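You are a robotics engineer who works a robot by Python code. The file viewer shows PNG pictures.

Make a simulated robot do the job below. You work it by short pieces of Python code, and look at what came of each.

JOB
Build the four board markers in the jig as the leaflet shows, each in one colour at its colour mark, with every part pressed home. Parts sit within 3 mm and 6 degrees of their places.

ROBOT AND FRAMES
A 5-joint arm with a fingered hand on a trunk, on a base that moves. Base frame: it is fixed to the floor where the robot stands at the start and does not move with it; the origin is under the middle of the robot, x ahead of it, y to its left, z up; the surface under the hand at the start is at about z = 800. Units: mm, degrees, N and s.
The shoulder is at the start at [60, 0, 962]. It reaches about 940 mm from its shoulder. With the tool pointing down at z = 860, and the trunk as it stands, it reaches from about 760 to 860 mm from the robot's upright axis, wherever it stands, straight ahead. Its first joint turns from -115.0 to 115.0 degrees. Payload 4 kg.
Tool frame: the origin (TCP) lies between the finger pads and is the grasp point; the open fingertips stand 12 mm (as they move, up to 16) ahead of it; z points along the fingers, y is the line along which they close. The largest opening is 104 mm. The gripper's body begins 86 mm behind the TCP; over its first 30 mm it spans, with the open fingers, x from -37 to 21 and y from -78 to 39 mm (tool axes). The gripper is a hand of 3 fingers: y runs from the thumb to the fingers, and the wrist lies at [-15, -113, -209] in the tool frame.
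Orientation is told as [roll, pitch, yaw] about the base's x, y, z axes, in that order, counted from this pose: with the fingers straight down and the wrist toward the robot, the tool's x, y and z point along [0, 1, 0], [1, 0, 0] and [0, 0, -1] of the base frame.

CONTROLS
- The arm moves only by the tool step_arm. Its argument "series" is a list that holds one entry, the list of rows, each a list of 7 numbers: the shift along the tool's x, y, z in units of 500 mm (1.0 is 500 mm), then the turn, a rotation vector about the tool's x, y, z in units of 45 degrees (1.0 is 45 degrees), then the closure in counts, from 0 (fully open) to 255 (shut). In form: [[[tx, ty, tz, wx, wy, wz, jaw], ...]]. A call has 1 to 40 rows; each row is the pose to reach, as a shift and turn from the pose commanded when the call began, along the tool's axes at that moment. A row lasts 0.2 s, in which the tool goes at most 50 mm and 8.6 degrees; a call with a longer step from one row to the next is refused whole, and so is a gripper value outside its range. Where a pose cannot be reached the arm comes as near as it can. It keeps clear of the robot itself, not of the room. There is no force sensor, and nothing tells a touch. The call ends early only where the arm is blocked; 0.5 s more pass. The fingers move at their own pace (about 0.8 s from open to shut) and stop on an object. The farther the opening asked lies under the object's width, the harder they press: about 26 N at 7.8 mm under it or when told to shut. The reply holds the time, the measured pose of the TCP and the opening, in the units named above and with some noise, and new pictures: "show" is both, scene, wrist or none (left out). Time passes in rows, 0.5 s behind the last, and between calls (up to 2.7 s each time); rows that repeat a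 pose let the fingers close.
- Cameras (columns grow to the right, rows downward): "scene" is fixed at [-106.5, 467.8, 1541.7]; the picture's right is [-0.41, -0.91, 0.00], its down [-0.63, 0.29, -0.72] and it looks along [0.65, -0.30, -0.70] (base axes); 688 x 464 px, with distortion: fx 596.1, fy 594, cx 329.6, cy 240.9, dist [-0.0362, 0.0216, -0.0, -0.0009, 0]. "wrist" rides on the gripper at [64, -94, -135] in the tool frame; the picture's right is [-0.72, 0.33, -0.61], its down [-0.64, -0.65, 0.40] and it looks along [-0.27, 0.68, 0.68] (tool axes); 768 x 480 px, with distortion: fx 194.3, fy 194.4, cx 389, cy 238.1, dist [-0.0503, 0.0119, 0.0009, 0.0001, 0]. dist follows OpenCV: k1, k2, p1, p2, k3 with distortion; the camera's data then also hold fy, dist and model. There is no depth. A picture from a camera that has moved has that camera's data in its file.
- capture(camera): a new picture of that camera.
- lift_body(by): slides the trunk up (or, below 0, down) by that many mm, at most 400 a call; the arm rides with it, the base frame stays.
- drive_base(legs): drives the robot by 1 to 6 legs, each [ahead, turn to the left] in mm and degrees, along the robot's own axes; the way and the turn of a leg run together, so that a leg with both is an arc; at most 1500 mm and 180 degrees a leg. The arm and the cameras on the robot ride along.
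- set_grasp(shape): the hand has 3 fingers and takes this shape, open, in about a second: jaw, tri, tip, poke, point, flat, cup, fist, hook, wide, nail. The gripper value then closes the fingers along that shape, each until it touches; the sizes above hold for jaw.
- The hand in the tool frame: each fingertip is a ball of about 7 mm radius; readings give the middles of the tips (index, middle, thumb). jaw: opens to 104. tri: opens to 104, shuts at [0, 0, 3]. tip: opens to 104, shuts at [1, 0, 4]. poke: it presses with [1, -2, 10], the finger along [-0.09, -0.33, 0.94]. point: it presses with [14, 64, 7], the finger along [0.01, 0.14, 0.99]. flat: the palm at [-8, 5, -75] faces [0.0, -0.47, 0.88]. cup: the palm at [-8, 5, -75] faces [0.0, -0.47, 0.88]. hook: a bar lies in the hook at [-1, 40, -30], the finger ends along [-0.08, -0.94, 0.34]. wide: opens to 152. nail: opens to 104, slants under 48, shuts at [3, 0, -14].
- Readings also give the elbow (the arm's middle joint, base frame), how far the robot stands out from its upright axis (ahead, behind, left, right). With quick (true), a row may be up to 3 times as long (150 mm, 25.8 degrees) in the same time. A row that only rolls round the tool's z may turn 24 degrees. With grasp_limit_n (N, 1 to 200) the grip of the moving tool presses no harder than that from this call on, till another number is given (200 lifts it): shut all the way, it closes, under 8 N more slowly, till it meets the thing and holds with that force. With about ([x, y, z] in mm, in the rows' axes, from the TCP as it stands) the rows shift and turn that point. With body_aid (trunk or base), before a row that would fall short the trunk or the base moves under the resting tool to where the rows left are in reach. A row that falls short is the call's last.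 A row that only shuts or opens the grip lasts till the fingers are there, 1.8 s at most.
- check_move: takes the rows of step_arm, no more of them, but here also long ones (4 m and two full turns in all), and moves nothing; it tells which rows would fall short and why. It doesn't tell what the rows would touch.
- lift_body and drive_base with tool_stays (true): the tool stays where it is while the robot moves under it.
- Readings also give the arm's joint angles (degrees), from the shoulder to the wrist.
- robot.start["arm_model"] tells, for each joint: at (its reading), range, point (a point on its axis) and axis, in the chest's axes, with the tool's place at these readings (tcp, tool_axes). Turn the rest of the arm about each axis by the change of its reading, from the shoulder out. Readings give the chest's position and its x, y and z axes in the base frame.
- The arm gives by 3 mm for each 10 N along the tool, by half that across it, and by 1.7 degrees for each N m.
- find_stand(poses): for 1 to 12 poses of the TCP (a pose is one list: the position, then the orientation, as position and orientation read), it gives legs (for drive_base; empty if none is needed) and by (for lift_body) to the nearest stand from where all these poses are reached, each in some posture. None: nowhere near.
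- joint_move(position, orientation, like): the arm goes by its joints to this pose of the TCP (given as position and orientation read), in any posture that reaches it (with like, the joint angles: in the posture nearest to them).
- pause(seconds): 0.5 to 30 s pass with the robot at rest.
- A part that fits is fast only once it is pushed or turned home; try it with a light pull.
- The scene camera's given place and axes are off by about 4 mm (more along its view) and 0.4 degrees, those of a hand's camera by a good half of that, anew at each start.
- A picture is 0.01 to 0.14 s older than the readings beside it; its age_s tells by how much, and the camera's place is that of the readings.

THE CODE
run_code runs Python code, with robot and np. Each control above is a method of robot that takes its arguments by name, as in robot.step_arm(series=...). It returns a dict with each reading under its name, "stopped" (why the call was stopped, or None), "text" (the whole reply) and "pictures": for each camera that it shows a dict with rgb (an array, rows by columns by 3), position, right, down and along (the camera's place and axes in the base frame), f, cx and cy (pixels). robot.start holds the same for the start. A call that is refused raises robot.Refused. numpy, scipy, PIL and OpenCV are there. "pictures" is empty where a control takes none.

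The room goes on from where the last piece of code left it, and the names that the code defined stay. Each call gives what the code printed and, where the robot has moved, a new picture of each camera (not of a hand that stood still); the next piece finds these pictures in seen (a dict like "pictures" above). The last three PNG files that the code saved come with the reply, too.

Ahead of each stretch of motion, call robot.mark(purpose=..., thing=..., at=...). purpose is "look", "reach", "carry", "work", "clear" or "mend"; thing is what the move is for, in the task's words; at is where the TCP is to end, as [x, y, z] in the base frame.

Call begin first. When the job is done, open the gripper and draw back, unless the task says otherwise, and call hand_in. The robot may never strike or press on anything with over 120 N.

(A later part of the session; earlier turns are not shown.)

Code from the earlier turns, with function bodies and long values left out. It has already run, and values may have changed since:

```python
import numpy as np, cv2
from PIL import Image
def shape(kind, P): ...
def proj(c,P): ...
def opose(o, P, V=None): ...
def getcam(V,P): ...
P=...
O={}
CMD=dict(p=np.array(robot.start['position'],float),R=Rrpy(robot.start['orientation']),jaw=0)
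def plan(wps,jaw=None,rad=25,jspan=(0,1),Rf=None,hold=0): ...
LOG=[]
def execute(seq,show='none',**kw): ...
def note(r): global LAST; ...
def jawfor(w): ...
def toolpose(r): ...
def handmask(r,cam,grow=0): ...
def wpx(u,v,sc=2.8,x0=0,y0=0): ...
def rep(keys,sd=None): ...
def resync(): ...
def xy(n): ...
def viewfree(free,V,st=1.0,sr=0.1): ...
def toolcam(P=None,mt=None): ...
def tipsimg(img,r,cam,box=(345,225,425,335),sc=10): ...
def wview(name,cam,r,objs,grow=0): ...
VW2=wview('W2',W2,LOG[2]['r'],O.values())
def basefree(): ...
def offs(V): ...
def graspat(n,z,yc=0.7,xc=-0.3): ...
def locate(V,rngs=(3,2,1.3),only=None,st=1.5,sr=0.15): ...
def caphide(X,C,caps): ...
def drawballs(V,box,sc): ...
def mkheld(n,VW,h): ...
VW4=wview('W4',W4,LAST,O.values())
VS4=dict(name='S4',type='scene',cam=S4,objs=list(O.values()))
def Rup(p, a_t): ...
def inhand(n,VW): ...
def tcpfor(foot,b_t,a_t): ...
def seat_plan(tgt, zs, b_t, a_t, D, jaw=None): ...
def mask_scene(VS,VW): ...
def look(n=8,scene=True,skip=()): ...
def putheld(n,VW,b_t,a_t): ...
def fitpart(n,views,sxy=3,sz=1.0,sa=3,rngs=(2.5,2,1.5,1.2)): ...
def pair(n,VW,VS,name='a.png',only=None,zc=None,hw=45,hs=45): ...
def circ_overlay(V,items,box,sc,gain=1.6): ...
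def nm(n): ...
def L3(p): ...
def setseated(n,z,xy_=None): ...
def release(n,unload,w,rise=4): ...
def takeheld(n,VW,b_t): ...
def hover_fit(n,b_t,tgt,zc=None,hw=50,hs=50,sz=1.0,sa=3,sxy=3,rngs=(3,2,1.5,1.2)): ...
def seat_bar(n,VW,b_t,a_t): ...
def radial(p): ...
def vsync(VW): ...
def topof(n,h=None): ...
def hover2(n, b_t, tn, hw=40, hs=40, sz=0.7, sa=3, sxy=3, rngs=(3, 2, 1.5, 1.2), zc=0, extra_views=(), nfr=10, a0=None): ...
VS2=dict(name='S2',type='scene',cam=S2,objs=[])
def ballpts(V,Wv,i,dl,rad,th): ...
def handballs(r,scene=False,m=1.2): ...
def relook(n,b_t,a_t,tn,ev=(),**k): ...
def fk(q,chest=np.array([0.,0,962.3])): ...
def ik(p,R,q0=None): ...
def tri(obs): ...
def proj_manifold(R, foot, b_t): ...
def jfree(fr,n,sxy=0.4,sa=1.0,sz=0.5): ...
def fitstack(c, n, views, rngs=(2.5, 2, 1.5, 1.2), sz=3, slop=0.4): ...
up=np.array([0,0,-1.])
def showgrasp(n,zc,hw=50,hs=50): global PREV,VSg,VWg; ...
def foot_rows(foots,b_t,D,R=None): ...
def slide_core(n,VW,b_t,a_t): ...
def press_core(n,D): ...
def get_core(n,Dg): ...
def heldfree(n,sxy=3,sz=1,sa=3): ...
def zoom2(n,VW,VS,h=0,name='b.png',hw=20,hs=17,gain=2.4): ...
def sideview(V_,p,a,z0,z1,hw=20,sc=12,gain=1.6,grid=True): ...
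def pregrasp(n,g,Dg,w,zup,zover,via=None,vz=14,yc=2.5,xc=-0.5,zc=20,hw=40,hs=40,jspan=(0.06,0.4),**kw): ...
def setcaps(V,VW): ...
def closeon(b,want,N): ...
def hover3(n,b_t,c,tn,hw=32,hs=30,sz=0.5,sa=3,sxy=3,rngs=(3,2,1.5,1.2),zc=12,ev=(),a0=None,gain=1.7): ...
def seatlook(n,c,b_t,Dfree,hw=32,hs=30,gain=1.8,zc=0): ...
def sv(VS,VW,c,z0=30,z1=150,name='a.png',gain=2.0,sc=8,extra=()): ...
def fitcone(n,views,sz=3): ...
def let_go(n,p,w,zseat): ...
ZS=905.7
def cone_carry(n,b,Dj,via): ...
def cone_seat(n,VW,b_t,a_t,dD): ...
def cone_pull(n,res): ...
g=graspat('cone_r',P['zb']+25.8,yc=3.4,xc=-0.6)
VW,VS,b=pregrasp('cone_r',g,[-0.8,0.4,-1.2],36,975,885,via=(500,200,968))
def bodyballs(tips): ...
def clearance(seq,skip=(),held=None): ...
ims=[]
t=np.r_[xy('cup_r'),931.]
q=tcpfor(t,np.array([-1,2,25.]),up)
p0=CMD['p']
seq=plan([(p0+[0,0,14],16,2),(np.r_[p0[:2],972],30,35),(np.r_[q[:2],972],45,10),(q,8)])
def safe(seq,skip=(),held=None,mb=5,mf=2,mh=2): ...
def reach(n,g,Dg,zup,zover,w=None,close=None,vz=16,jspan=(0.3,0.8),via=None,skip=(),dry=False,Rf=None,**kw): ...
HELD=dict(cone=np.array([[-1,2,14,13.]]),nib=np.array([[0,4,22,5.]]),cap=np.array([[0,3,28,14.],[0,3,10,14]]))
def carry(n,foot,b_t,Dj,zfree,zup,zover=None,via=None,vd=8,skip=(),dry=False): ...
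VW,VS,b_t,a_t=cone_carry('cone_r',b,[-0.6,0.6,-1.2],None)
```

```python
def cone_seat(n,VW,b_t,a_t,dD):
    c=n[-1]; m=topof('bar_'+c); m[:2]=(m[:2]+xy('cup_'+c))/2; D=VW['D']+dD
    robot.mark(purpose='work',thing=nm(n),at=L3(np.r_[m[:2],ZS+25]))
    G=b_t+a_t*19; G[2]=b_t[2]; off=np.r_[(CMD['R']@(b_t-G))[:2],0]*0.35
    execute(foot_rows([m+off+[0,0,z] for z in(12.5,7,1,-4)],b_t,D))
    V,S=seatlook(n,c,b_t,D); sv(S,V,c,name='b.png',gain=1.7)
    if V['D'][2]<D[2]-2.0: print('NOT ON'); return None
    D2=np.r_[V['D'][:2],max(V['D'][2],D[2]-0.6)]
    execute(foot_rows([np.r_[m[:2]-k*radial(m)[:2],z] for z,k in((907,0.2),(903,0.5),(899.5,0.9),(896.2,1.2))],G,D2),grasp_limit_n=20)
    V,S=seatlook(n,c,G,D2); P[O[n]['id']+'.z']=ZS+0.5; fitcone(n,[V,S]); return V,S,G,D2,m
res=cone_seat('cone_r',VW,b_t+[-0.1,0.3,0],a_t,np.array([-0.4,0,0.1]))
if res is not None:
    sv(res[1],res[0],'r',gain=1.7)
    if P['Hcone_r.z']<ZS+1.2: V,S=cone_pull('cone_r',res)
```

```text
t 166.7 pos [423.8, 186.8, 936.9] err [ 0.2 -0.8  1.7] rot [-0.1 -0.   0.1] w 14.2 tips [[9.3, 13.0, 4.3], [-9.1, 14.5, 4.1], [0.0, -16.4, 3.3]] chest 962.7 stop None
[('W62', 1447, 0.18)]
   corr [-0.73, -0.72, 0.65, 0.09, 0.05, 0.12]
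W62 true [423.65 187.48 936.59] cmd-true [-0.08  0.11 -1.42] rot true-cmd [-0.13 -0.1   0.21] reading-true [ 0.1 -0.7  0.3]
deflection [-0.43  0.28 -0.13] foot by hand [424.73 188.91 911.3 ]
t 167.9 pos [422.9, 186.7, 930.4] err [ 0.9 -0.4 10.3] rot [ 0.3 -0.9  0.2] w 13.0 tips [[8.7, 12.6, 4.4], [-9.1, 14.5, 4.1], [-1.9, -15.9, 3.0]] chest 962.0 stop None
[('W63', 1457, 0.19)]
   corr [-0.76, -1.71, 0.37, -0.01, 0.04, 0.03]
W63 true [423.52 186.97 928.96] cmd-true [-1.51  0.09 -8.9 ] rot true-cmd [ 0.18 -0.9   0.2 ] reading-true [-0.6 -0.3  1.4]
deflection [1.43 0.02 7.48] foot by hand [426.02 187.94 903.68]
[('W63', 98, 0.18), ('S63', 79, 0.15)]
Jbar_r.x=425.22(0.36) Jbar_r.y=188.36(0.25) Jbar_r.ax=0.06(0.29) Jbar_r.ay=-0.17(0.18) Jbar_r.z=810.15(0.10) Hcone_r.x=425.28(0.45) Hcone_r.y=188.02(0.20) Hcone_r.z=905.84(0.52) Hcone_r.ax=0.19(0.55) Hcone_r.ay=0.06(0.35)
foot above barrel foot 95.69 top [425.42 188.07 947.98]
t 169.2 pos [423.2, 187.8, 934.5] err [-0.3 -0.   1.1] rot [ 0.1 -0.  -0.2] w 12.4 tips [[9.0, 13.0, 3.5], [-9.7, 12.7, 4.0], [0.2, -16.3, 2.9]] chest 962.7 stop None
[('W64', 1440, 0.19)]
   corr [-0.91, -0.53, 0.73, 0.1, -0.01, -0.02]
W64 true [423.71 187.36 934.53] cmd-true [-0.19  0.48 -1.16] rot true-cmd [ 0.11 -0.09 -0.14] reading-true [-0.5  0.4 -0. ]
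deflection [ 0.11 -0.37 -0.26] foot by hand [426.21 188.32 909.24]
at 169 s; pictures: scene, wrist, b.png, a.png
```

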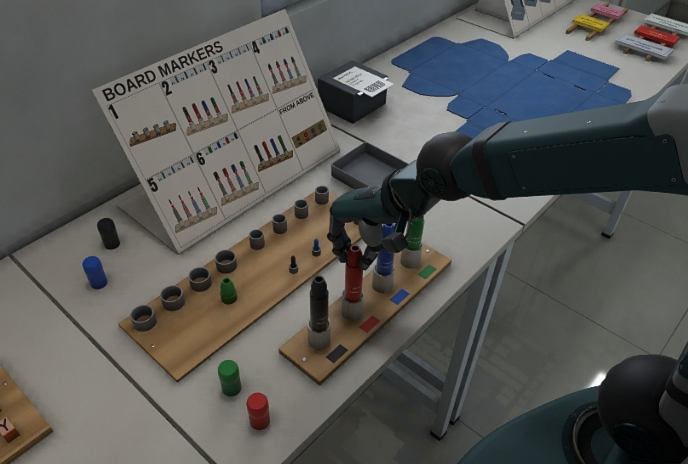

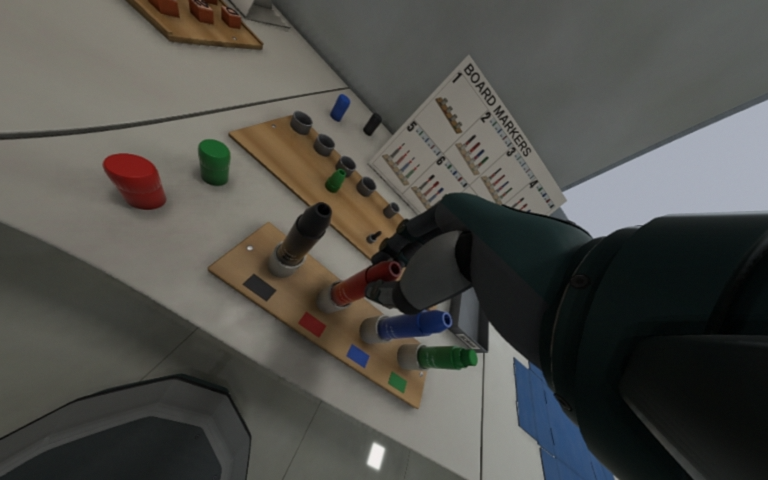

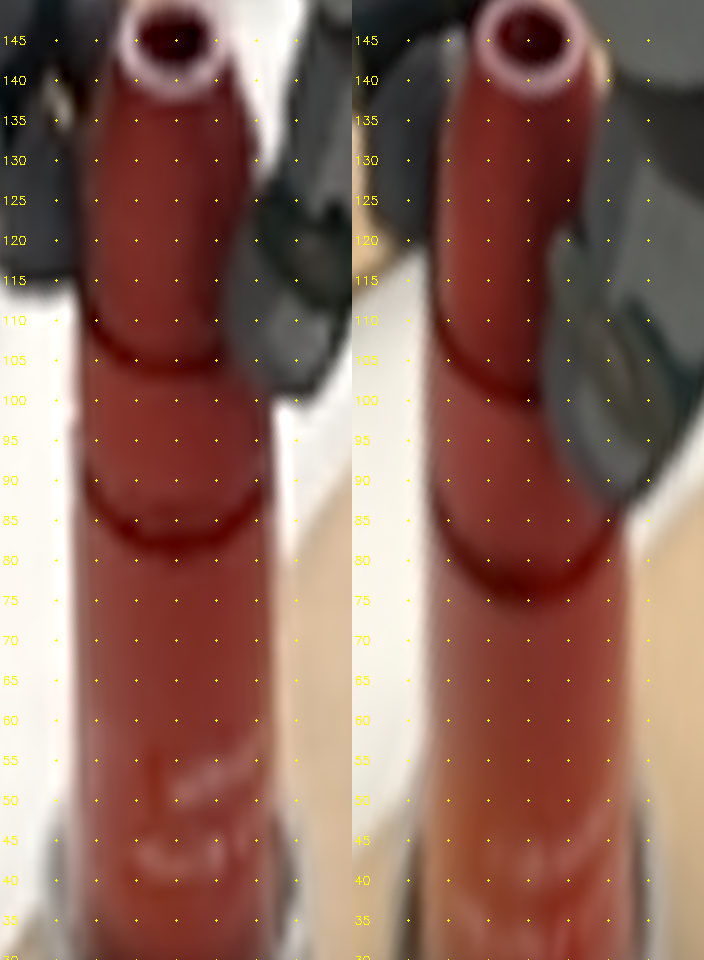

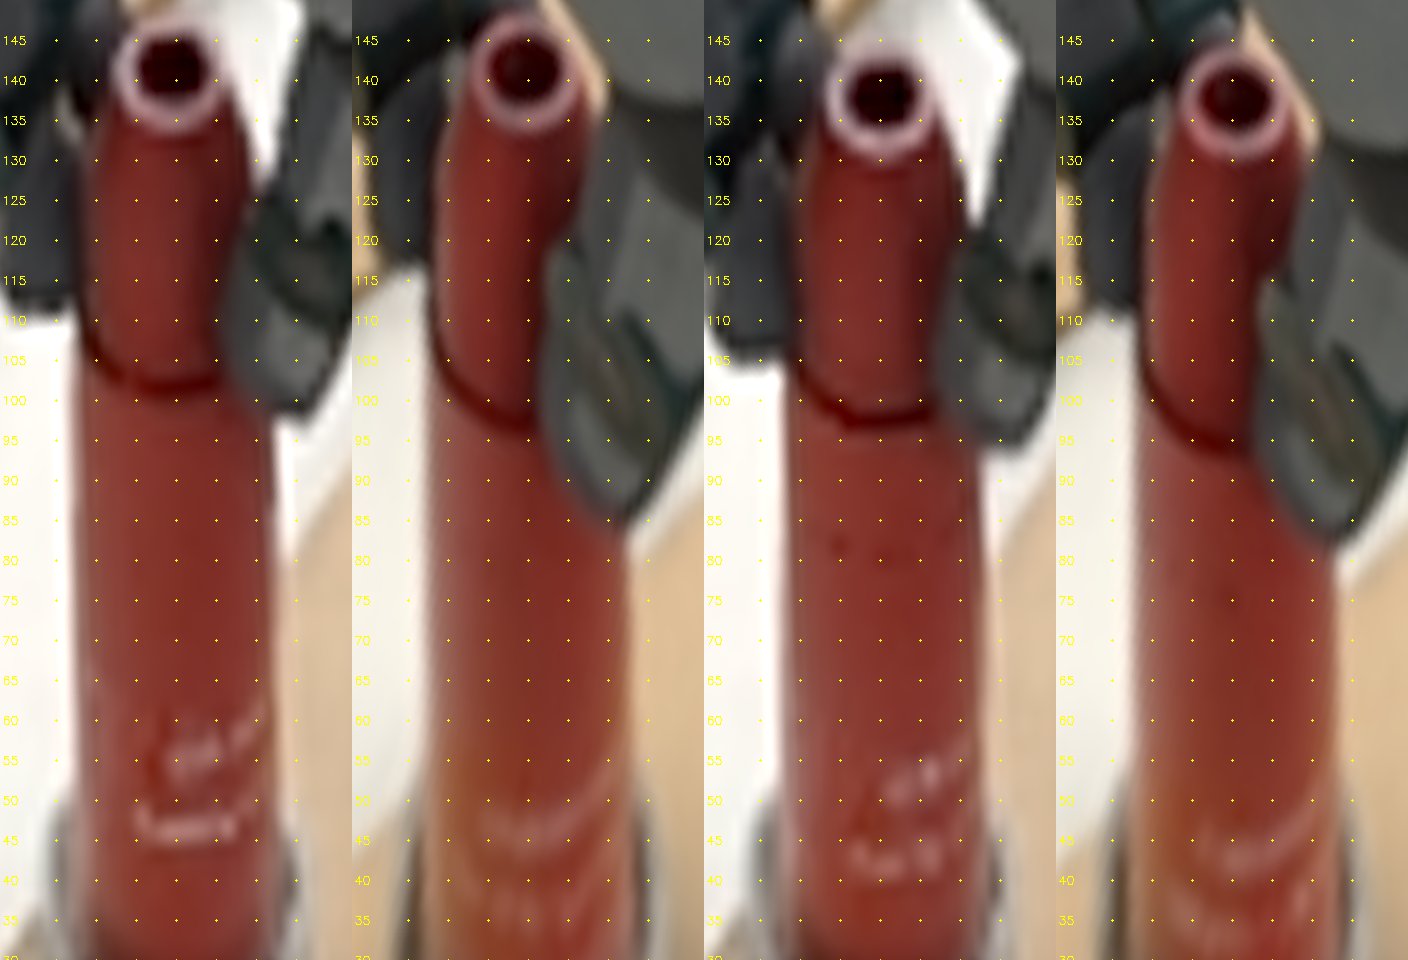

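```python
let_go('cone_r',CMD['p']+[-0.6,0,-3.8],36,ZS)
g=graspat('cone_g',P['zb']+25.8,yc=3.4,xc=-0.6); print(g)
seq=reach('cone_g',g,np.array([-0.8,0.4,-1.2]),975,885,w=36,jspan=(0.06,0.4),vz=14,via=(490,290,968),dry=True)
seq=reach('cone_g',g,np.array([-0.8,0.4,-1.2]),975,885,w=36,jspan=(0.06,0.4),vz=14,via=(490,290,968),dry=True,skip=['cone_r','bar_r'])
for s in seq: print(s[0].round(1),s[2])
```

```text
t 170.8 pos [422.6, 187.5, 933.4] err [-0.3 -0.3  0.8] rot [ 0.1  0.  -0.2] w 36.0 tips [[9.5, 24.7, 4.1], [-8.5, 25.0, 3.5], [0.2, -27.0, 3.0]] chest 962.7 stop None
[529.80665184 354.55576148 832.01321647]
{'fingers': (7.5, 'hb_k', [529.0, 355.0, 831.0]), 'body': (46.2, 'cone_k', [529.0, 355.0, 831.0])}
{'fingers': (7.5, 'hb_k', [529.0, 355.0, 831.0]), 'body': (46.2, 'cone_k', [529.0, 355.0, 831.0])}
[422.9 187.8 943.3] 167
[424.3 189.9 967.7] 167
[444.1 220.1 972.8] 167
[467.1 255.2 969.4] 167
[488.7 288.8 956.6] 167
[506.7 317.8 932.2] 167
[520.6 340.9 902.9] 167
[528.5 354.1 881.1] 167
[529.  355.  866.4] 167
[529.  355.  853.2] 167
[529.  355.  840.1] 167
[529.  355.  830.8] 167
at 171 s; pictures: scene, wrist
```

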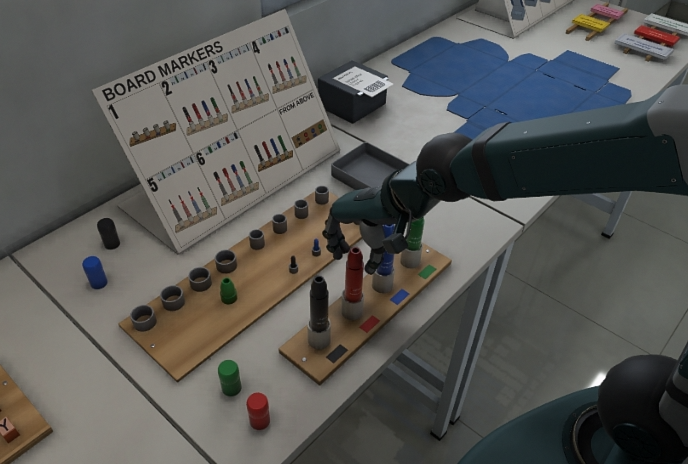

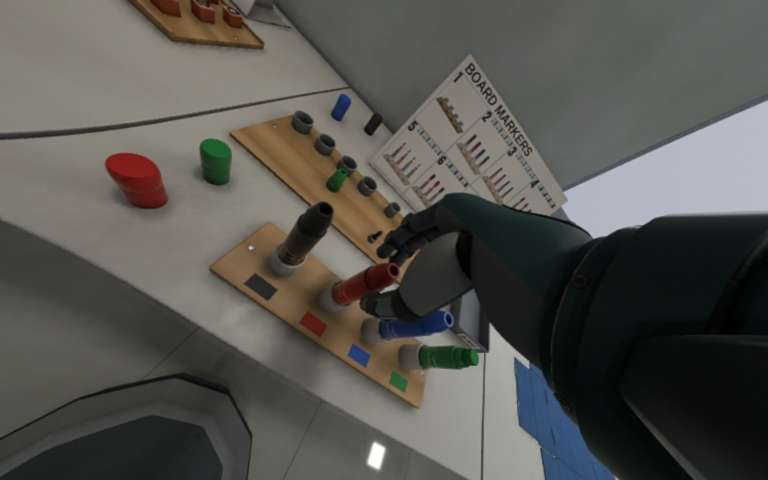

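```python
VW,VS,b=pregrasp('cone_g',g,[-0.8,0.4,-1.2],36,975,885,via=(490,290,968))
print(VW['D'])
```

```text
clear {'fingers': (7.5, 'hb_k', [529.0, 355.0, 831.0]), 'body': (46.2, 'cone_k', [529.0, 355.0, 831.0])}
t 173.7 pos [529.9, 355.8, 831.9] err [0.9 0.8 1.1] rot [-0.  -0.1  0. ] w 36.0 tips [[9.5, 24.7, 4.1], [-8.5, 25.0, 3.5], [0.6, -26.4, 2.7]] chest 962.7 stop None
[('W65', 1224, 0.18)]
   corr [-0.38, -0.01, -0.36, -0.03, 0.01, 0.01]
W65 true [529.97 355.68 831.14] cmd-true [-0.96 -0.73 -0.33] rot true-cmd [-0.03 -0.16  0.07] reading-true [-0.1  0.1  0.8]
[('W65', 49, 0.17), ('S65', 46, 0.2)]
part in hand frame [-1.33  2.55 24.93]
[-0.96314286 -0.72917609 -0.32547992]
at 174 s; pictures: scene, wrist, g.png
```

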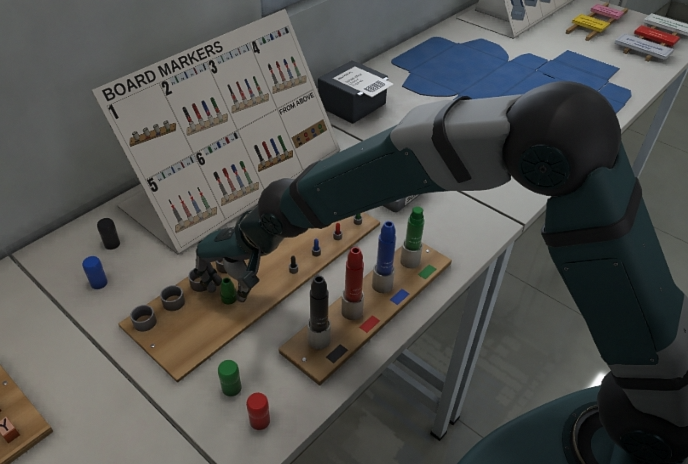

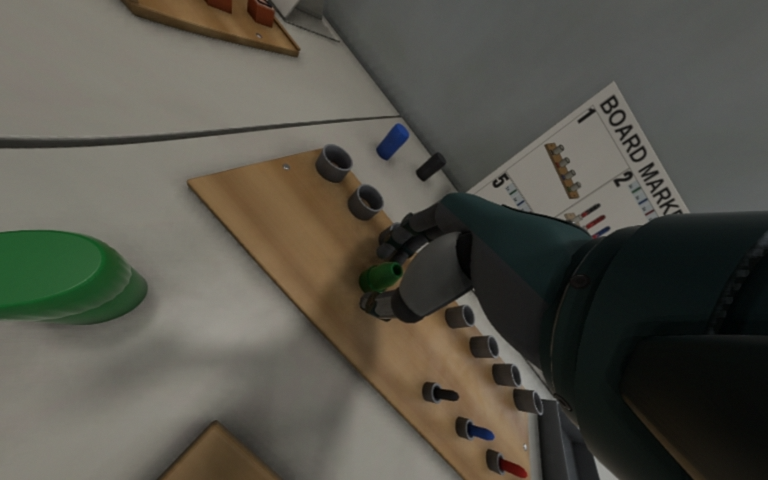

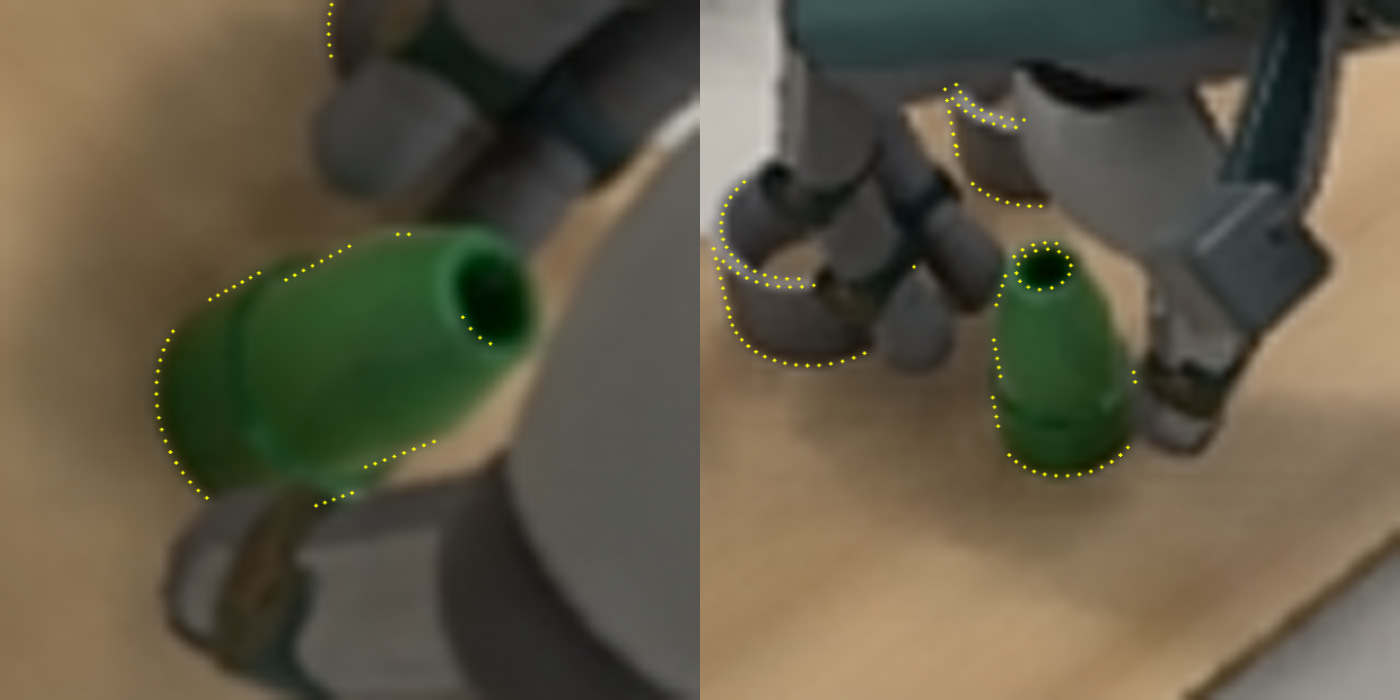

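```python
VW,VS,b_t,a_t=cone_carry('cone_g',b,[-0.6,0.3,-1.2],via=(525,170,970))
```

```text
t 174.9 pos [530.1, 355.8, 832.1] err [1.1 0.8 1.3] rot [-0.  -0.1  0. ] w 15.3 tips [[8.7, 12.0, 4.2], [-9.5, 13.5, 3.9], [-0.1, -16.8, 4.0]] chest 962.7 stop None
[('W66', 1194, 0.18)]
   corr [-0.35, 0.03, -0.37, -0.03, 0.0, 0.0]
W66 true [530.22 355.73 831.35] cmd-true [-1.22 -0.77 -0.53] rot true-cmd [-0.03 -0.18  0.07] reading-true [-0.1  0.1  0.8]
part in hand frame [-1.21  2.32 25.13]
clear {'fingers': (15.0, 'hb_k', [529.0, 355.0, 831.0]), 'body': (46.2, 'cone_k', [529.0, 355.0, 831.0]), 'held': (3.8, 'core_g', [482.0, 51.0, 956.0])}
t 178.3 pos [481.7, 51.1, 955.3] err [-0.2 -0.2 -0.3] rot [-0.   0.2 -0.1] w 15.0 tips [[8.7, 12.0, 4.2], [-9.5, 13.5, 3.9], [-0.1, -16.8, 4.0]] chest 962.7 stop None
[('W67', 1957, 0.2)]
   corr [-0.36, 0.87, 1.04, 0.1, 0.02, -0.03]
W67 true [481.94  50.57 955.18] cmd-true [-0.07  0.78  0.4 ] rot true-cmd [-0.07  0.24 -0.02] reading-true [-0.2  0.5  0.1]
[('W67', 68, 0.21), ('S67', 49, 0.23)]
Hcone_g.x=482.70(0.49) Hcone_g.y=49.23(0.25) Hcone_g.z=930.00(0.44) Hcone_g.ax=3.84(0.65) Hcone_g.ay=-0.39(0.46)
[('W67', 53, 0.19), ('S67', 62, 0.13), ('S66', 0, 0)]
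Jbar_g.x=484.68(0.36) Jbar_g.y=49.95(0.32) Jbar_g.ax=-0.12(0.28) Jbar_g.ay=-0.07(0.24) Jbar_g.z=810.14(0.10) Jcore_g.x=484.67(0.52) Jcore_g.y=49.94(0.50) Jcore_g.z=814.22(0.30) Jcore_g.ax=-0.12(0.39) Jcore_g.ay=-0.07(0.37)
foot above barrel foot 4.08 top [484.44  49.8  926.65]
in hand [-1.4   0.64 25.18] [-0.72  3.79] foot-target top [-1.74 -0.57  3.35] barrel top [484.46  49.82 915.44]
at 178 s; pictures: scene, wrist, g.png, a.png
```

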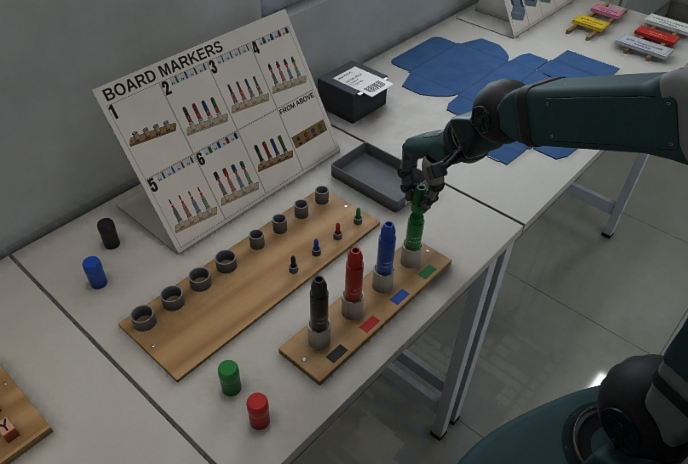

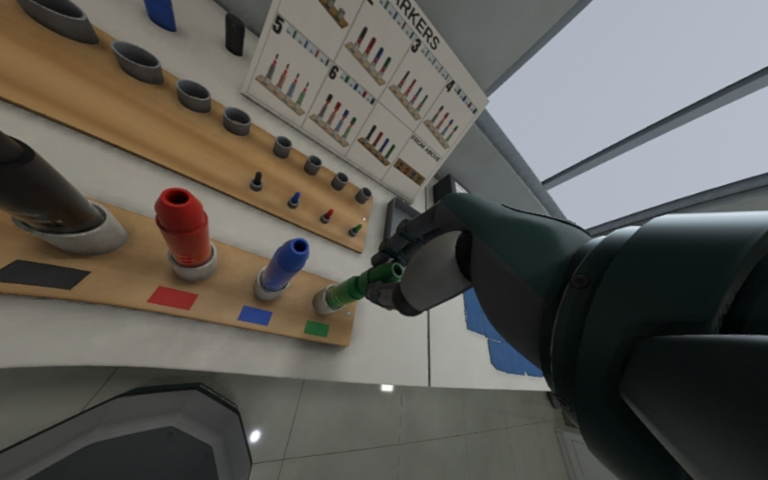

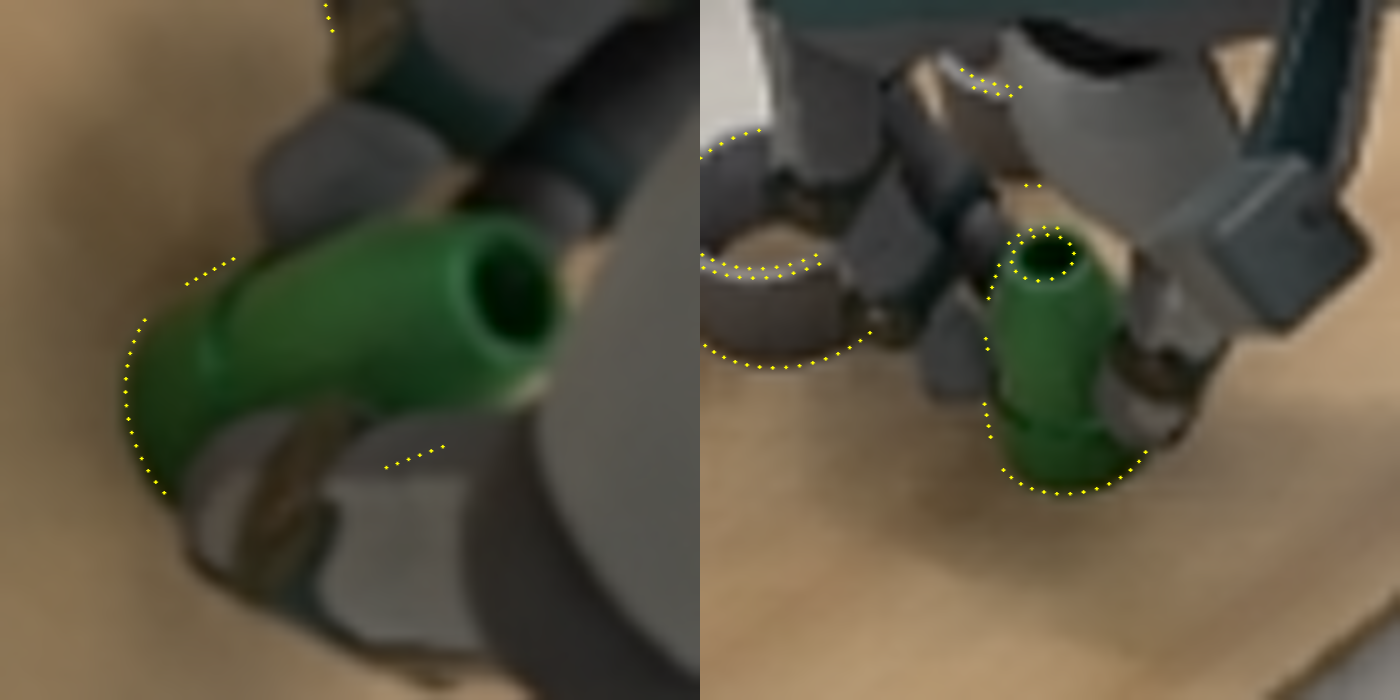

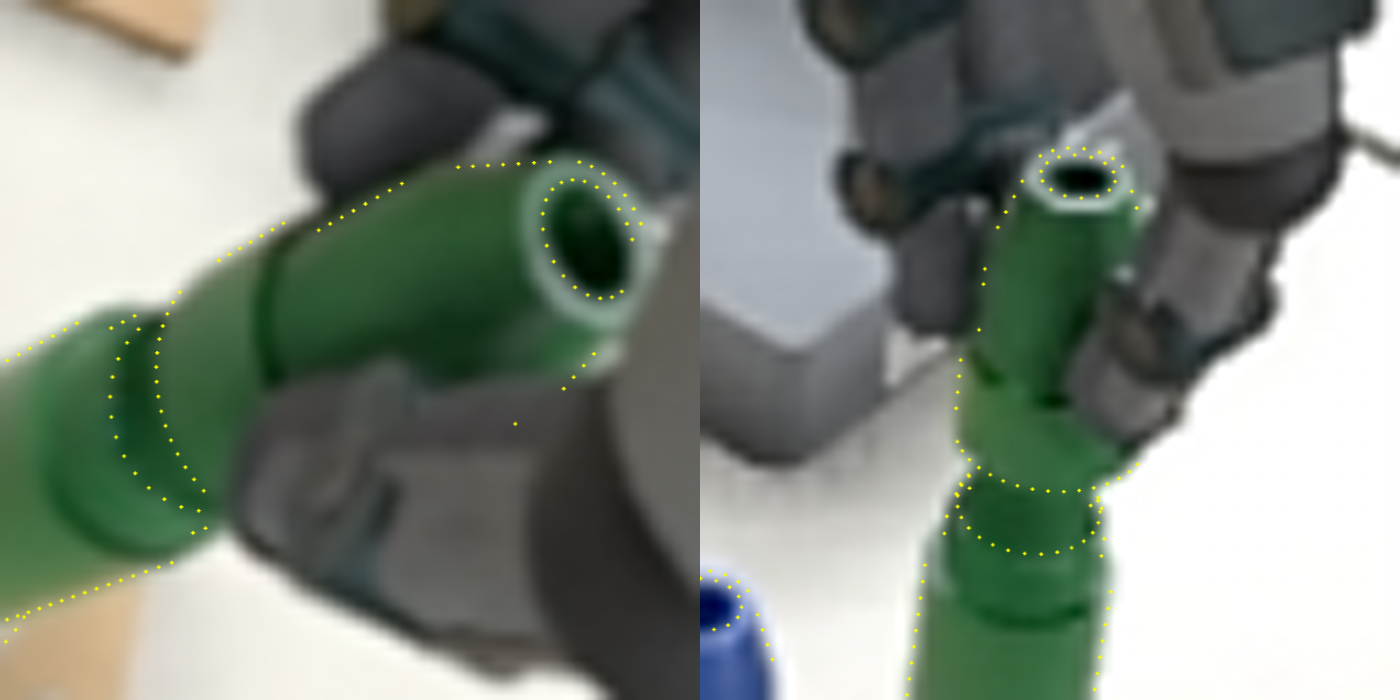

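```python
res=cone_seat('cone_g',VW,b_t+[-0.1,0.3,0],a_t,np.array([-0.4,0,0]))
print(res is not None and P[O['cone_g']['id']+'.z'])
```

```text
t 179.4 pos [483.4, 52.1, 938.3] err [ 0.8 -0.1  1.3] rot [ 0.1  0.1 -0. ] w 15.0 tips [[8.7, 12.0, 4.2], [-9.5, 13.5, 3.9], [-0.1, -16.8, 4.0]] chest 962.7 stop None
[('W68', 1926, 0.2)]
   corr [-1.04, 0.12, 0.4, 0.04, 0.1, 0.06]
W68 true [483.11  52.57 937.27] cmd-true [-0.52 -0.41 -0.26] rot true-cmd [ 0.05  0.26 -0.02] reading-true [ 0.3 -0.5  1. ]
deflection [0.05 1.19 0.66] foot by hand [484.18  51.16 912.09]
t 180.6 pos [482.0, 49.4, 929.2] err [ 1.5 -1.5  8. ] rot [ 0.1 -0.6  0. ] w 13.6 tips [[10.1, 8.9, 4.2], [-8.6, 14.0, 3.0], [1.0, -16.0, 2.7]] chest 961.8 stop None
[('W69', 1897, 0.2)]
   corr [0.33, 0.16, 0.29, 0.02, -0.0, -0.01]
W69 true [482.96  49.81 929.32] cmd-true [-2.44  1.11 -8.14] rot true-cmd [-0.1  -0.54  0.07] reading-true [-1.  -0.4 -0.1]
deflection [ 1.92 -1.52  7.94] foot by hand [485.3   48.27 904.14]
[('W69', 85, 0.18), ('S69', 54, 0.12)]
Jbar_g.x=484.60(0.35) Jbar_g.y=49.81(0.30) Jbar_g.ax=0.14(0.41) Jbar_g.ay=-0.79(0.26) Jbar_g.z=810.15(0.10) Hcone_g.x=484.83(0.69) Hcone_g.y=48.44(0.37) Hcone_g.z=906.13(0.99) Hcone_g.ax=0.20(0.60) Hcone_g.ay=-0.60(0.46)
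foot above barrel foot 95.99 top [484.98  48.   948.27]
906.133500637048
at 181 s; pictures: scene, wrist, b.png
```

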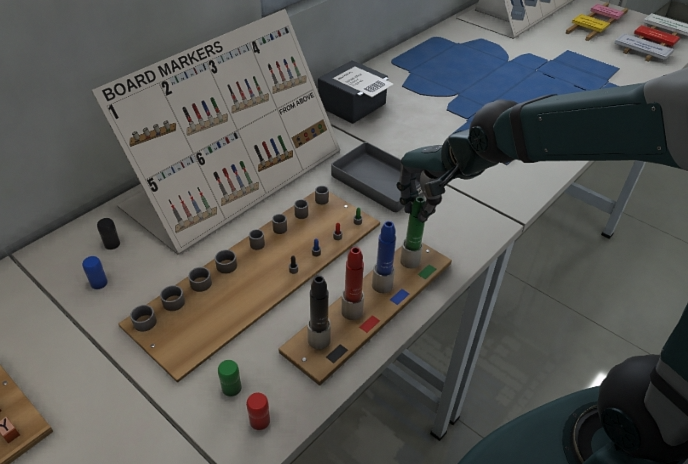

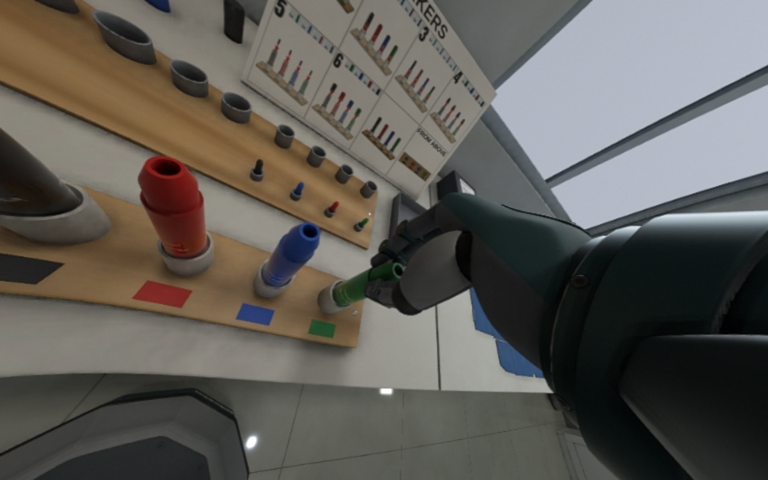

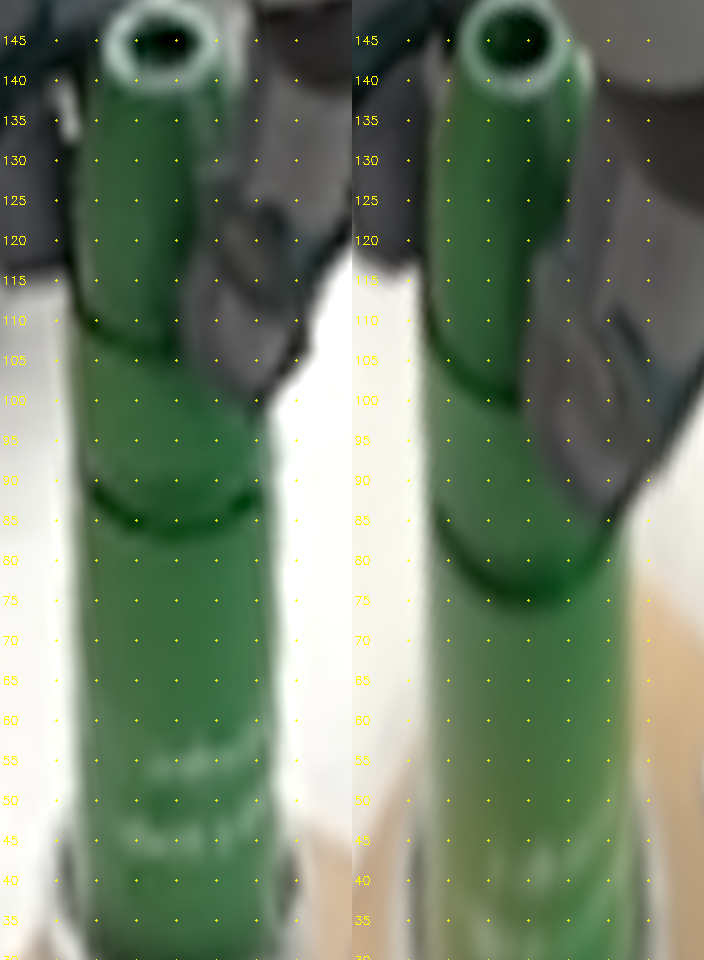

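```python
V,S=cone_pull('cone_g',res)
P[O['cone_g']['id']+'.z']=ZS+3; fitcone('cone_g',[V,S])
```

```text
t 181.4 pos [483.6, 49.3, 934.0] err [ 1.4 -1.8 -0.5] rot [ 0.   0.  -0.1] w 13.1 tips [[9.1, 10.6, 3.9], [-7.9, 15.2, 3.9], [-1.3, -16.2, 3.0]] chest 962.2 stop None
[('W70', 1907, 0.21)]
   corr [-1.42, 0.36, 0.46, 0.06, 0.1, 0.01]
W70 true [483.16  49.53 935.3 ] cmd-true [-0.94  1.58 -0.82] rot true-cmd [-0.15  0.1   0.03] reading-true [ 0.4 -0.2 -1.3]
deflection [ 0.42 -2.    0.62] foot by hand [485.49  47.99 910.12]
[('W70', 85, 0.24), ('S70', 63, 0.18)]
Jbar_g.x=484.72(0.35) Jbar_g.y=49.96(0.30) Jbar_g.ax=0.53(0.40) Jbar_g.ay=-1.38(0.27) Jbar_g.z=810.15(0.10) Hcone_g.x=485.60(0.69) Hcone_g.y=47.50(0.38) Hcone_g.z=909.66(0.97) Hcone_g.ax=0.66(0.59) Hcone_g.ay=-1.30(0.47)
foot above barrel foot 99.52 top [486.09  46.54 951.79]
at 181 s; pictures: scene, wrist, a.png
```

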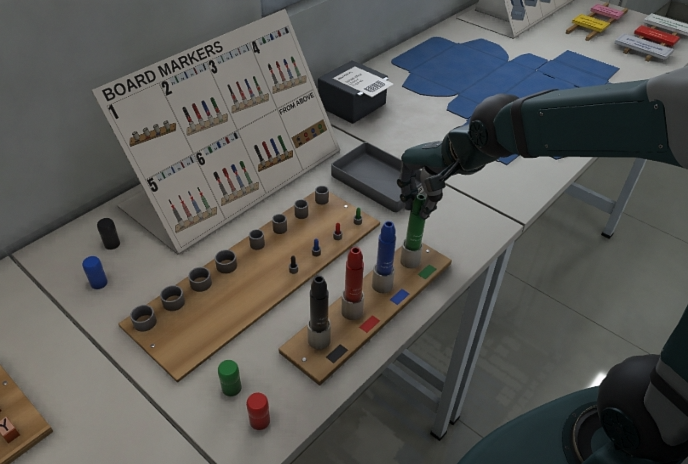

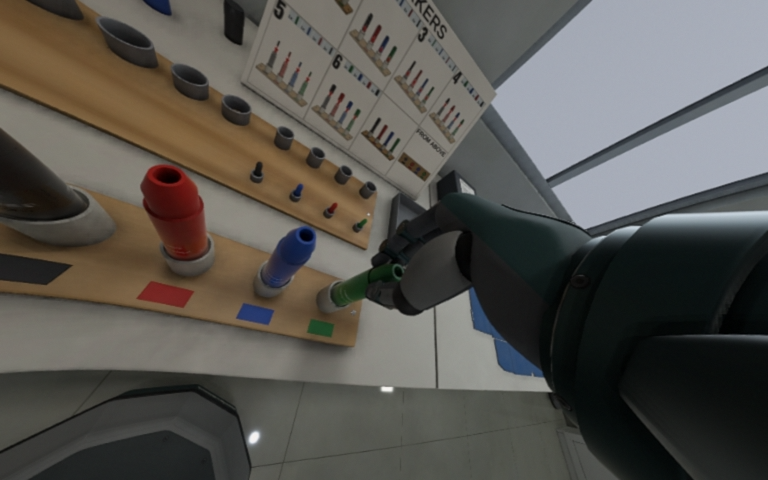

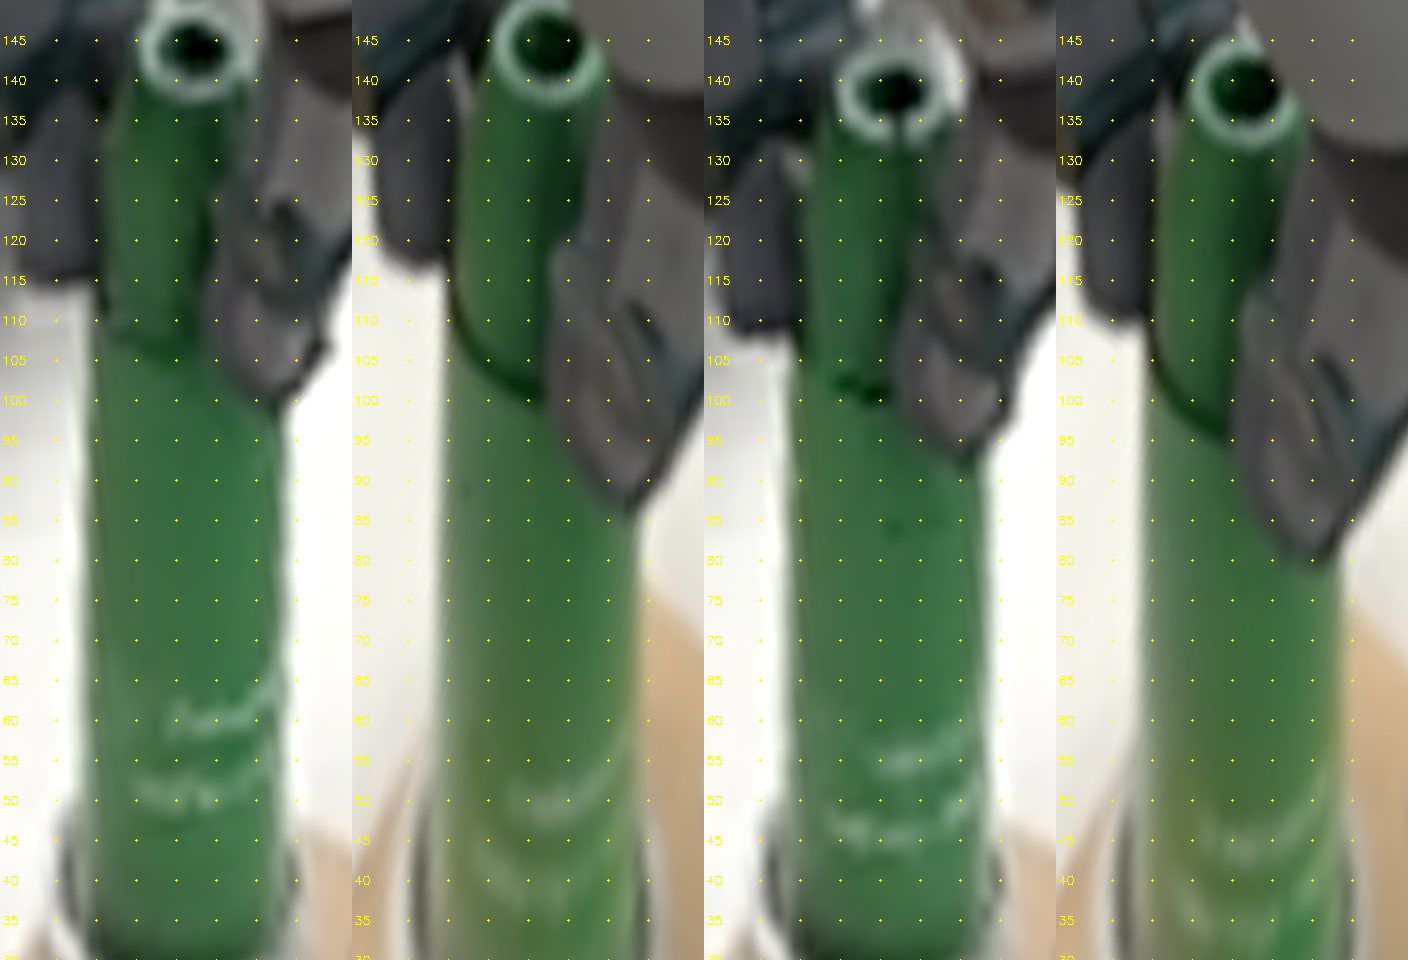

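```python
last=None
for i,l in enumerate(LOG):
    r=l['r']; t=np.array(r['fingertips'])
    if l['jaw']>=240:
        key=(l['jaw'],round(r['width']))
        if key!=last: print(i,r['time_s'],l['jaw'],r['width'],np.round(l['cp']).astype(int),'dx %.1f'%(t[0,0]-t[1,0]),'dy %.1f'%((t[0,1]+t[1,1])/2-t[2,1]),t.tolist())
        last=key
    else: last=None
print(robot.start['text'][:1500])
```

```text
3 8.7 255 18.4 [607 338 886] dx 18.4 dy 31.8 [[9.4, 16.1, 4.0], [-9.0, 15.0, 2.2], [0.7, -16.2, 2.9]]
4 11.4 255 15.7 [456 120 938] dx 18.4 dy 31.7 [[10.1, 16.4, 3.8], [-8.3, 14.4, 3.4], [1.6, -16.3, 1.2]]
10 23.0 255 21.2 [582 386 886] dx 15.9 dy 36.3 [[7.9, 17.1, 4.7], [-8.0, 14.7, 3.9], [0.5, -20.4, 3.0]]
11 25.4 255 16.7 [397 256 936] dx 18.0 dy 31.8 [[9.2, 14.5, 3.1], [-8.8, 13.2, 4.4], [0.0, -17.9, 2.0]]
12 27.7 255 17.6 [398 258 882] dx 17.5 dy 31.0 [[8.3, 14.0, 4.3], [-9.2, 12.8, 3.1], [-0.9, -17.6, 1.8]]
14 34.2 255 16.7 [539 489 886] dx 17.8 dy 31.1 [[8.9, 11.7, 4.5], [-8.9, 11.1, 4.1], [-1.4, -19.7, 2.2]]
15 37.3 255 13.2 [427 188 938] dx 17.9 dy 32.3 [[9.0, 12.7, 4.3], [-8.9, 11.1, 4.1], [1.4, -20.4, 2.6]]
16 39.5 255 14.2 [429 191 884] dx 17.3 dy 31.0 [[8.4, 10.7, 3.5], [-8.9, 11.1, 4.1], [-1.5, -20.1, 3.2]]
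18 45.7 255 19.1 [561 439 886] dx 17.5 dy 34.3 [[8.9, 16.0, 4.9], [-8.6, 16.4, 3.1], [-0.1, -18.1, 2.8]]
19 49.1 255 16.3 [487  51 938] dx 17.5 dy 33.3 [[8.9, 16.0, 4.9], [-8.6, 16.4, 3.1], [-0.3, -17.1, 2.9]]
20 51.4 255 16.8 [482  51 882] dx 17.1 dy 31.7 [[7.6, 14.3, 4.2], [-9.5, 14.9, 3.2], [-0.3, -17.1, 2.9]]
22 57.2 255 9.0 [695 122 913] dx 17.1 dy 24.4 [[8.8, 10.8, 3.8], [-8.3, 10.7, 3.6], [0.3, -13.6, 2.8]]
23 60.5 255 7.3 [ 425  188 1030] dx 18.3 dy 22.3 [[9.7, 11.1, 3.7], [-8.6, 10.1, 2.5], [-0.1, -11.7, 2.4]]
24 61.7 255 7.5 [ 421  187 1023] dx 17.1 dy 22.2 [[8.5, 11.0, 4.7], [-8.6, 10.1, 2.5], [-0.1, -11.7, 2.4]]
26 62.9 255 3.6 [ 423  188 1024] dx 22.8 dy 14.3 [[12.9, 16.9, 6.0], [-9.9, -0.8, -1.4], [0.2, -6.3, 2.3]]
27 63.8 255 0.8 [ 413  204 1024] dx 21.5 dy 14.8 [[11.9, 15.2, 7.0], [-9.6, 0.2, -0.4], [0.4, -7.1, 3.2]]
28 64.9 255 0.4 [ 414  205 1016] dx 21.2 dy 15.6 [[11.6, 16.9, 6.6], [-9.6, 0.2, -0.4], [0.4, -7.1, 3.2]]
30 68.6 255 2.1 [417 181 930] dx 22.0 dy 16.3 [[12.8, 15.7, 6.8], [-9.2, 0.7, 0.9], [0.1, -8.1, 2.1]]
32 73.8 255 0.3 [421 186 929] dx 14.9 dy -20.1 [[5.2, -3.6, 1.0], [-9.7, -5.9, -2.7], [-1.6, 15.3, -5.9]]
37 96.0 255 9.7 [627 273 914] dx 18.8 dy 25.4 [[9.8, 9.5, 4.0], [-9.0, 11.4, 3.9], [-0.3, -15.0, 2.9]]
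38 99.0 255 8.4 [ 453  119 1030] dx 17.8 dy 23.1 [[9.0, 9.1, 5.1], [-8.8, 9.8, 4.8], [1.1, -13.7, 2.9]]
41 105.0 248 2.8 [450 119 931] dx 18.6 dy 16.8 [[9.7, 7.9, 4.2], [-8.9, 6.4, 2.4], [-0.1, -9.6, 2.6]]
43 108.6 255 9.8 [649 223 914] dx 17.6 dy 25.6 [[8.8, 10.1, 3.4], [-8.8, 11.2, 4.0], [0.3, -15.0, 3.1]]
44 111.8 255 8.7 [ 394  259 1031] dx 17.6 dy 24.4 [[8.8, 9.4, 4.4], [-8.8, 11.2, 4.0], [-0.1, -14.1, 2.3]]
45 112.6 255 9.7 [ 395  259 1018] dx 17.9 dy 24.6 [[9.1, 9.9, 4.1], [-8.8, 11.2, 4.0], [-0.1, -14.1, 2.3]]
48 116.3 255 8.3 [393 257 927] dx 17.8 dy 24.0 [[9.0, 8.6, 3.9], [-8.8, 11.2, 4.0], [-0.1, -14.1, 2.3]]
49 119.8 248 4.0 [391 255 931] dx 17.9 dy 17.0 [[9.0, 8.6, 3.9], [-8.9, 5.4, 1.9], [0.3, -10.0, 2.8]]
51 123.8 255 9.4 [671 173 914] dx 17.8 dy 24.3 [[9.2, 9.5, 3.7], [-8.6, 10.1, 2.9], [-0.2, -14.5, 2.5]]
52 127.0 255 8.0 [ 483   53 1031] dx 18.6 dy 23.4 [[9.2, 9.5, 3.7], [-9.4, 9.9, 5.3], [-0.1, -13.7, 2.5]]
55 133.2 248 3.5 [480  50 931] dx 17.6 dy 16.1 [[9.0, 7.9, 3.9], [-8.6, 5.9, 1.2], [0.0, -9.2, 2.1]]
57 137.2 255 14.7 [644 112 830] dx 18.3 dy 28.6 [[8.9, 13.4, 3.9], [-9.4, 14.6, 3.8], [0.0, -14.6, 2.9]]
60 142.6 255 14.0 [391 256 926] dx 17.8 dy 28.6 [[8.4, 12.2, 3.8], [-9.4, 14.6, 3.8], [-1.9, -15.2, 4.3]]
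62 144.7 255 13.0 [391 256 932] dx 18.5 dy 28.4 [[9.3, 12.7, 3.2], [-9.2, 14.2, 4.1], [1.5, -14.9, 3.3]]
65 150.5 255 13.2 [491 406 831] dx 17.6 dy 31.0 [[9.2, 14.5, 3.8], [-8.4, 15.2, 4.6], [0.2, -16.2, 3.3]]
66 153.8 255 11.9 [451 120 955] dx 18.3 dy 29.7 [[9.2, 14.5, 3.8], [-9.1, 15.1, 4.6], [0.0, -14.9, 3.4]]
68 156.2 255 13.2 [451 120 921] dx 18.6 dy 27.1 [[8.9, 10.7, 3.5], [-9.7, 14.5, 4.1], [-0.4, -14.5, 2.7]]
69 157.1 255 13.7 [452 120 934] dx 18.1 dy 29.7 [[8.6, 12.9, 4.2], [-9.5, 16.3, 4.1], [0.3, -15.1, 3.1]]
72 163.0 255 13.6 [530 286 831] dx 18.4 dy 30.5 [[9.3, 13.7, 4.2], [-9.1, 14.5, 4.1], [0.0, -16.4, 3.3]]
75 167.9 255 13.0 [422 187 920] dx 17.8 dy 29.5 [[8.7, 12.6, 4.4], [-9.1, 14.5, 4.1], [-1.9, -15.9, 3.0]]
76 169.2 255 12.4 [424 188 933] dx 18.7 dy 29.1 [[9.0, 13.0, 3.5], [-9.7, 12.7, 4.0], [0.2, -16.3, 2.9]]
79 174.9 255 15.3 [529 355 831] dx 18.2 dy 29.6 [[8.7, 12.0, 4.2], [-9.5, 13.5, 3.9], [-0.1, -16.8, 4.0]]
82 180.6 255 13.6 [481  51 921] dx 18.7 dy 27.4 [[10.1, 8.9, 4.2], [-8.6, 14.0, 3.0], [1.0, -16.0, 2.7]]
83 181.4 255 13.1 [482  51 934] dx 17.0 dy 29.1 [[9.1, 10.6, 3.9], [-7.9, 15.2, 3.9], [-1.3, -16.2, 3.0]]
time_s: 0.0
position: [589.6, -329.6, 1018.7]
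orientation: [0.5, 0.0, -34.0]
width: 103.6
shape: jaw
fingertips: [[6.2, 58.0, 3.6], [-10.9, 59.6, 4.5], [-0.2, -58.8, 2.2]]
joint angles: [33.4, 20.7, 0.0, 81.3, 0.0, 40.9, 0.8]
elbow: [191.7, -83.6, 1266.4]
trunk travel left (down, up): [-475.0, 515.0]
robot x, y, heading: [0.2, -2.6, 0.1]
stands out: [652.0, 286.0, 326.0, 389.0]
chest position: [0.8, -0.5, 962.3]
chest axes: [[1.0, 0.0, 0.0], [0.0, 1.0, 0.0], [0.0, 0.0, 1.0]]
at 181 s; pictures: none, as the robot has not moved
```

```python
let_go('cone_g',CMD['p']+[-0.8,2.0,-4.0],36,ZS)
g=graspat('nib_g',P['zb']+31,yc=2.2,xc=1.0); print(g)
p0=CMD['p'].copy()
seq=plan([(np.r_[p0[:2],972],30,18),(np.array([555,68,968.]),45,50),(np.r_[g[:2],885],40)],jaw=0,jspan=(0.3,1.0))
safe(seq); robot.mark(purpose='reach',thing=nm('nib_g'),at=L3(g))
execute(seq,grasp_limit_n=200)
r=robot.set_grasp(shape='tip'); CMD['jaw']=0; note(r); print(r['text'])
```

```text
t 183.1 pos [481.5, 52.6, 934.6] err [ 0.1 -0.5  1.1] rot [ 0.1  0.1 -0.3] w 34.7 tips [[7.6, 25.2, 3.9], [-8.0, 24.7, 3.9], [0.1, -25.5, 2.2]] chest 962.3 stop None
[611.2300126   85.01966439 837.21321647]
clear {'fingers': (4.6, 'cone_g', [535.0, 64.0, 964.0]), 'body': (53.9, 'cone_g', [481.0, 53.0, 933.0])}
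t 185.0 pos [610.2, 84.5, 884.5] err [-1.  -0.5 -0.5] rot [ 0.1 -0.1 -0.3] w 96.6 tips [[8.8, 58.9, 3.4], [-9.0, 60.0, 3.9], [-0.1, -60.0, 2.1]] chest 962.3 stop None
t 186.0 pos [610.4, 84.5, 884.6] err [-0.8 -0.5 -0.4] rot [ 0.2 -0.1 -0.3] w 98.4 tips [[1.2, 57.8, 3.8], [-8.7, -3.4, -41.7], [0.0, -59.6, 1.0]] chest 962.3 stop None
time_s: 186.0
position: [610.4, 84.5, 884.6]
orientation: [0.2, -0.1, 6.9]
width: 98.4
shape: tip
fingertips: [[1.2, 57.8, 3.8], [-8.7, -3.4, -41.7], [0.0, -59.6, 1.0]]
joint angles: [-7.2, 17.2, 0.0, 109.4, 0.0, 16.3, 0.3]
elbow: [193.8, 19.1, 1274.9]
trunk travel left (down, up): [-475.0, 515.0]
robot x, y, heading: [0.2, -2.6, 0.1]
stands out: [678.0, 286.0, 326.0, 326.0]
chest position: [0.4, 0.4, 962.3]
chest axes: [[1.0, 0.0, 0.0], [0.0, 1.0, -0.0001], [0.0, 0.0001, 1.0]]
at 186 s; pictures: scene, wrist
```

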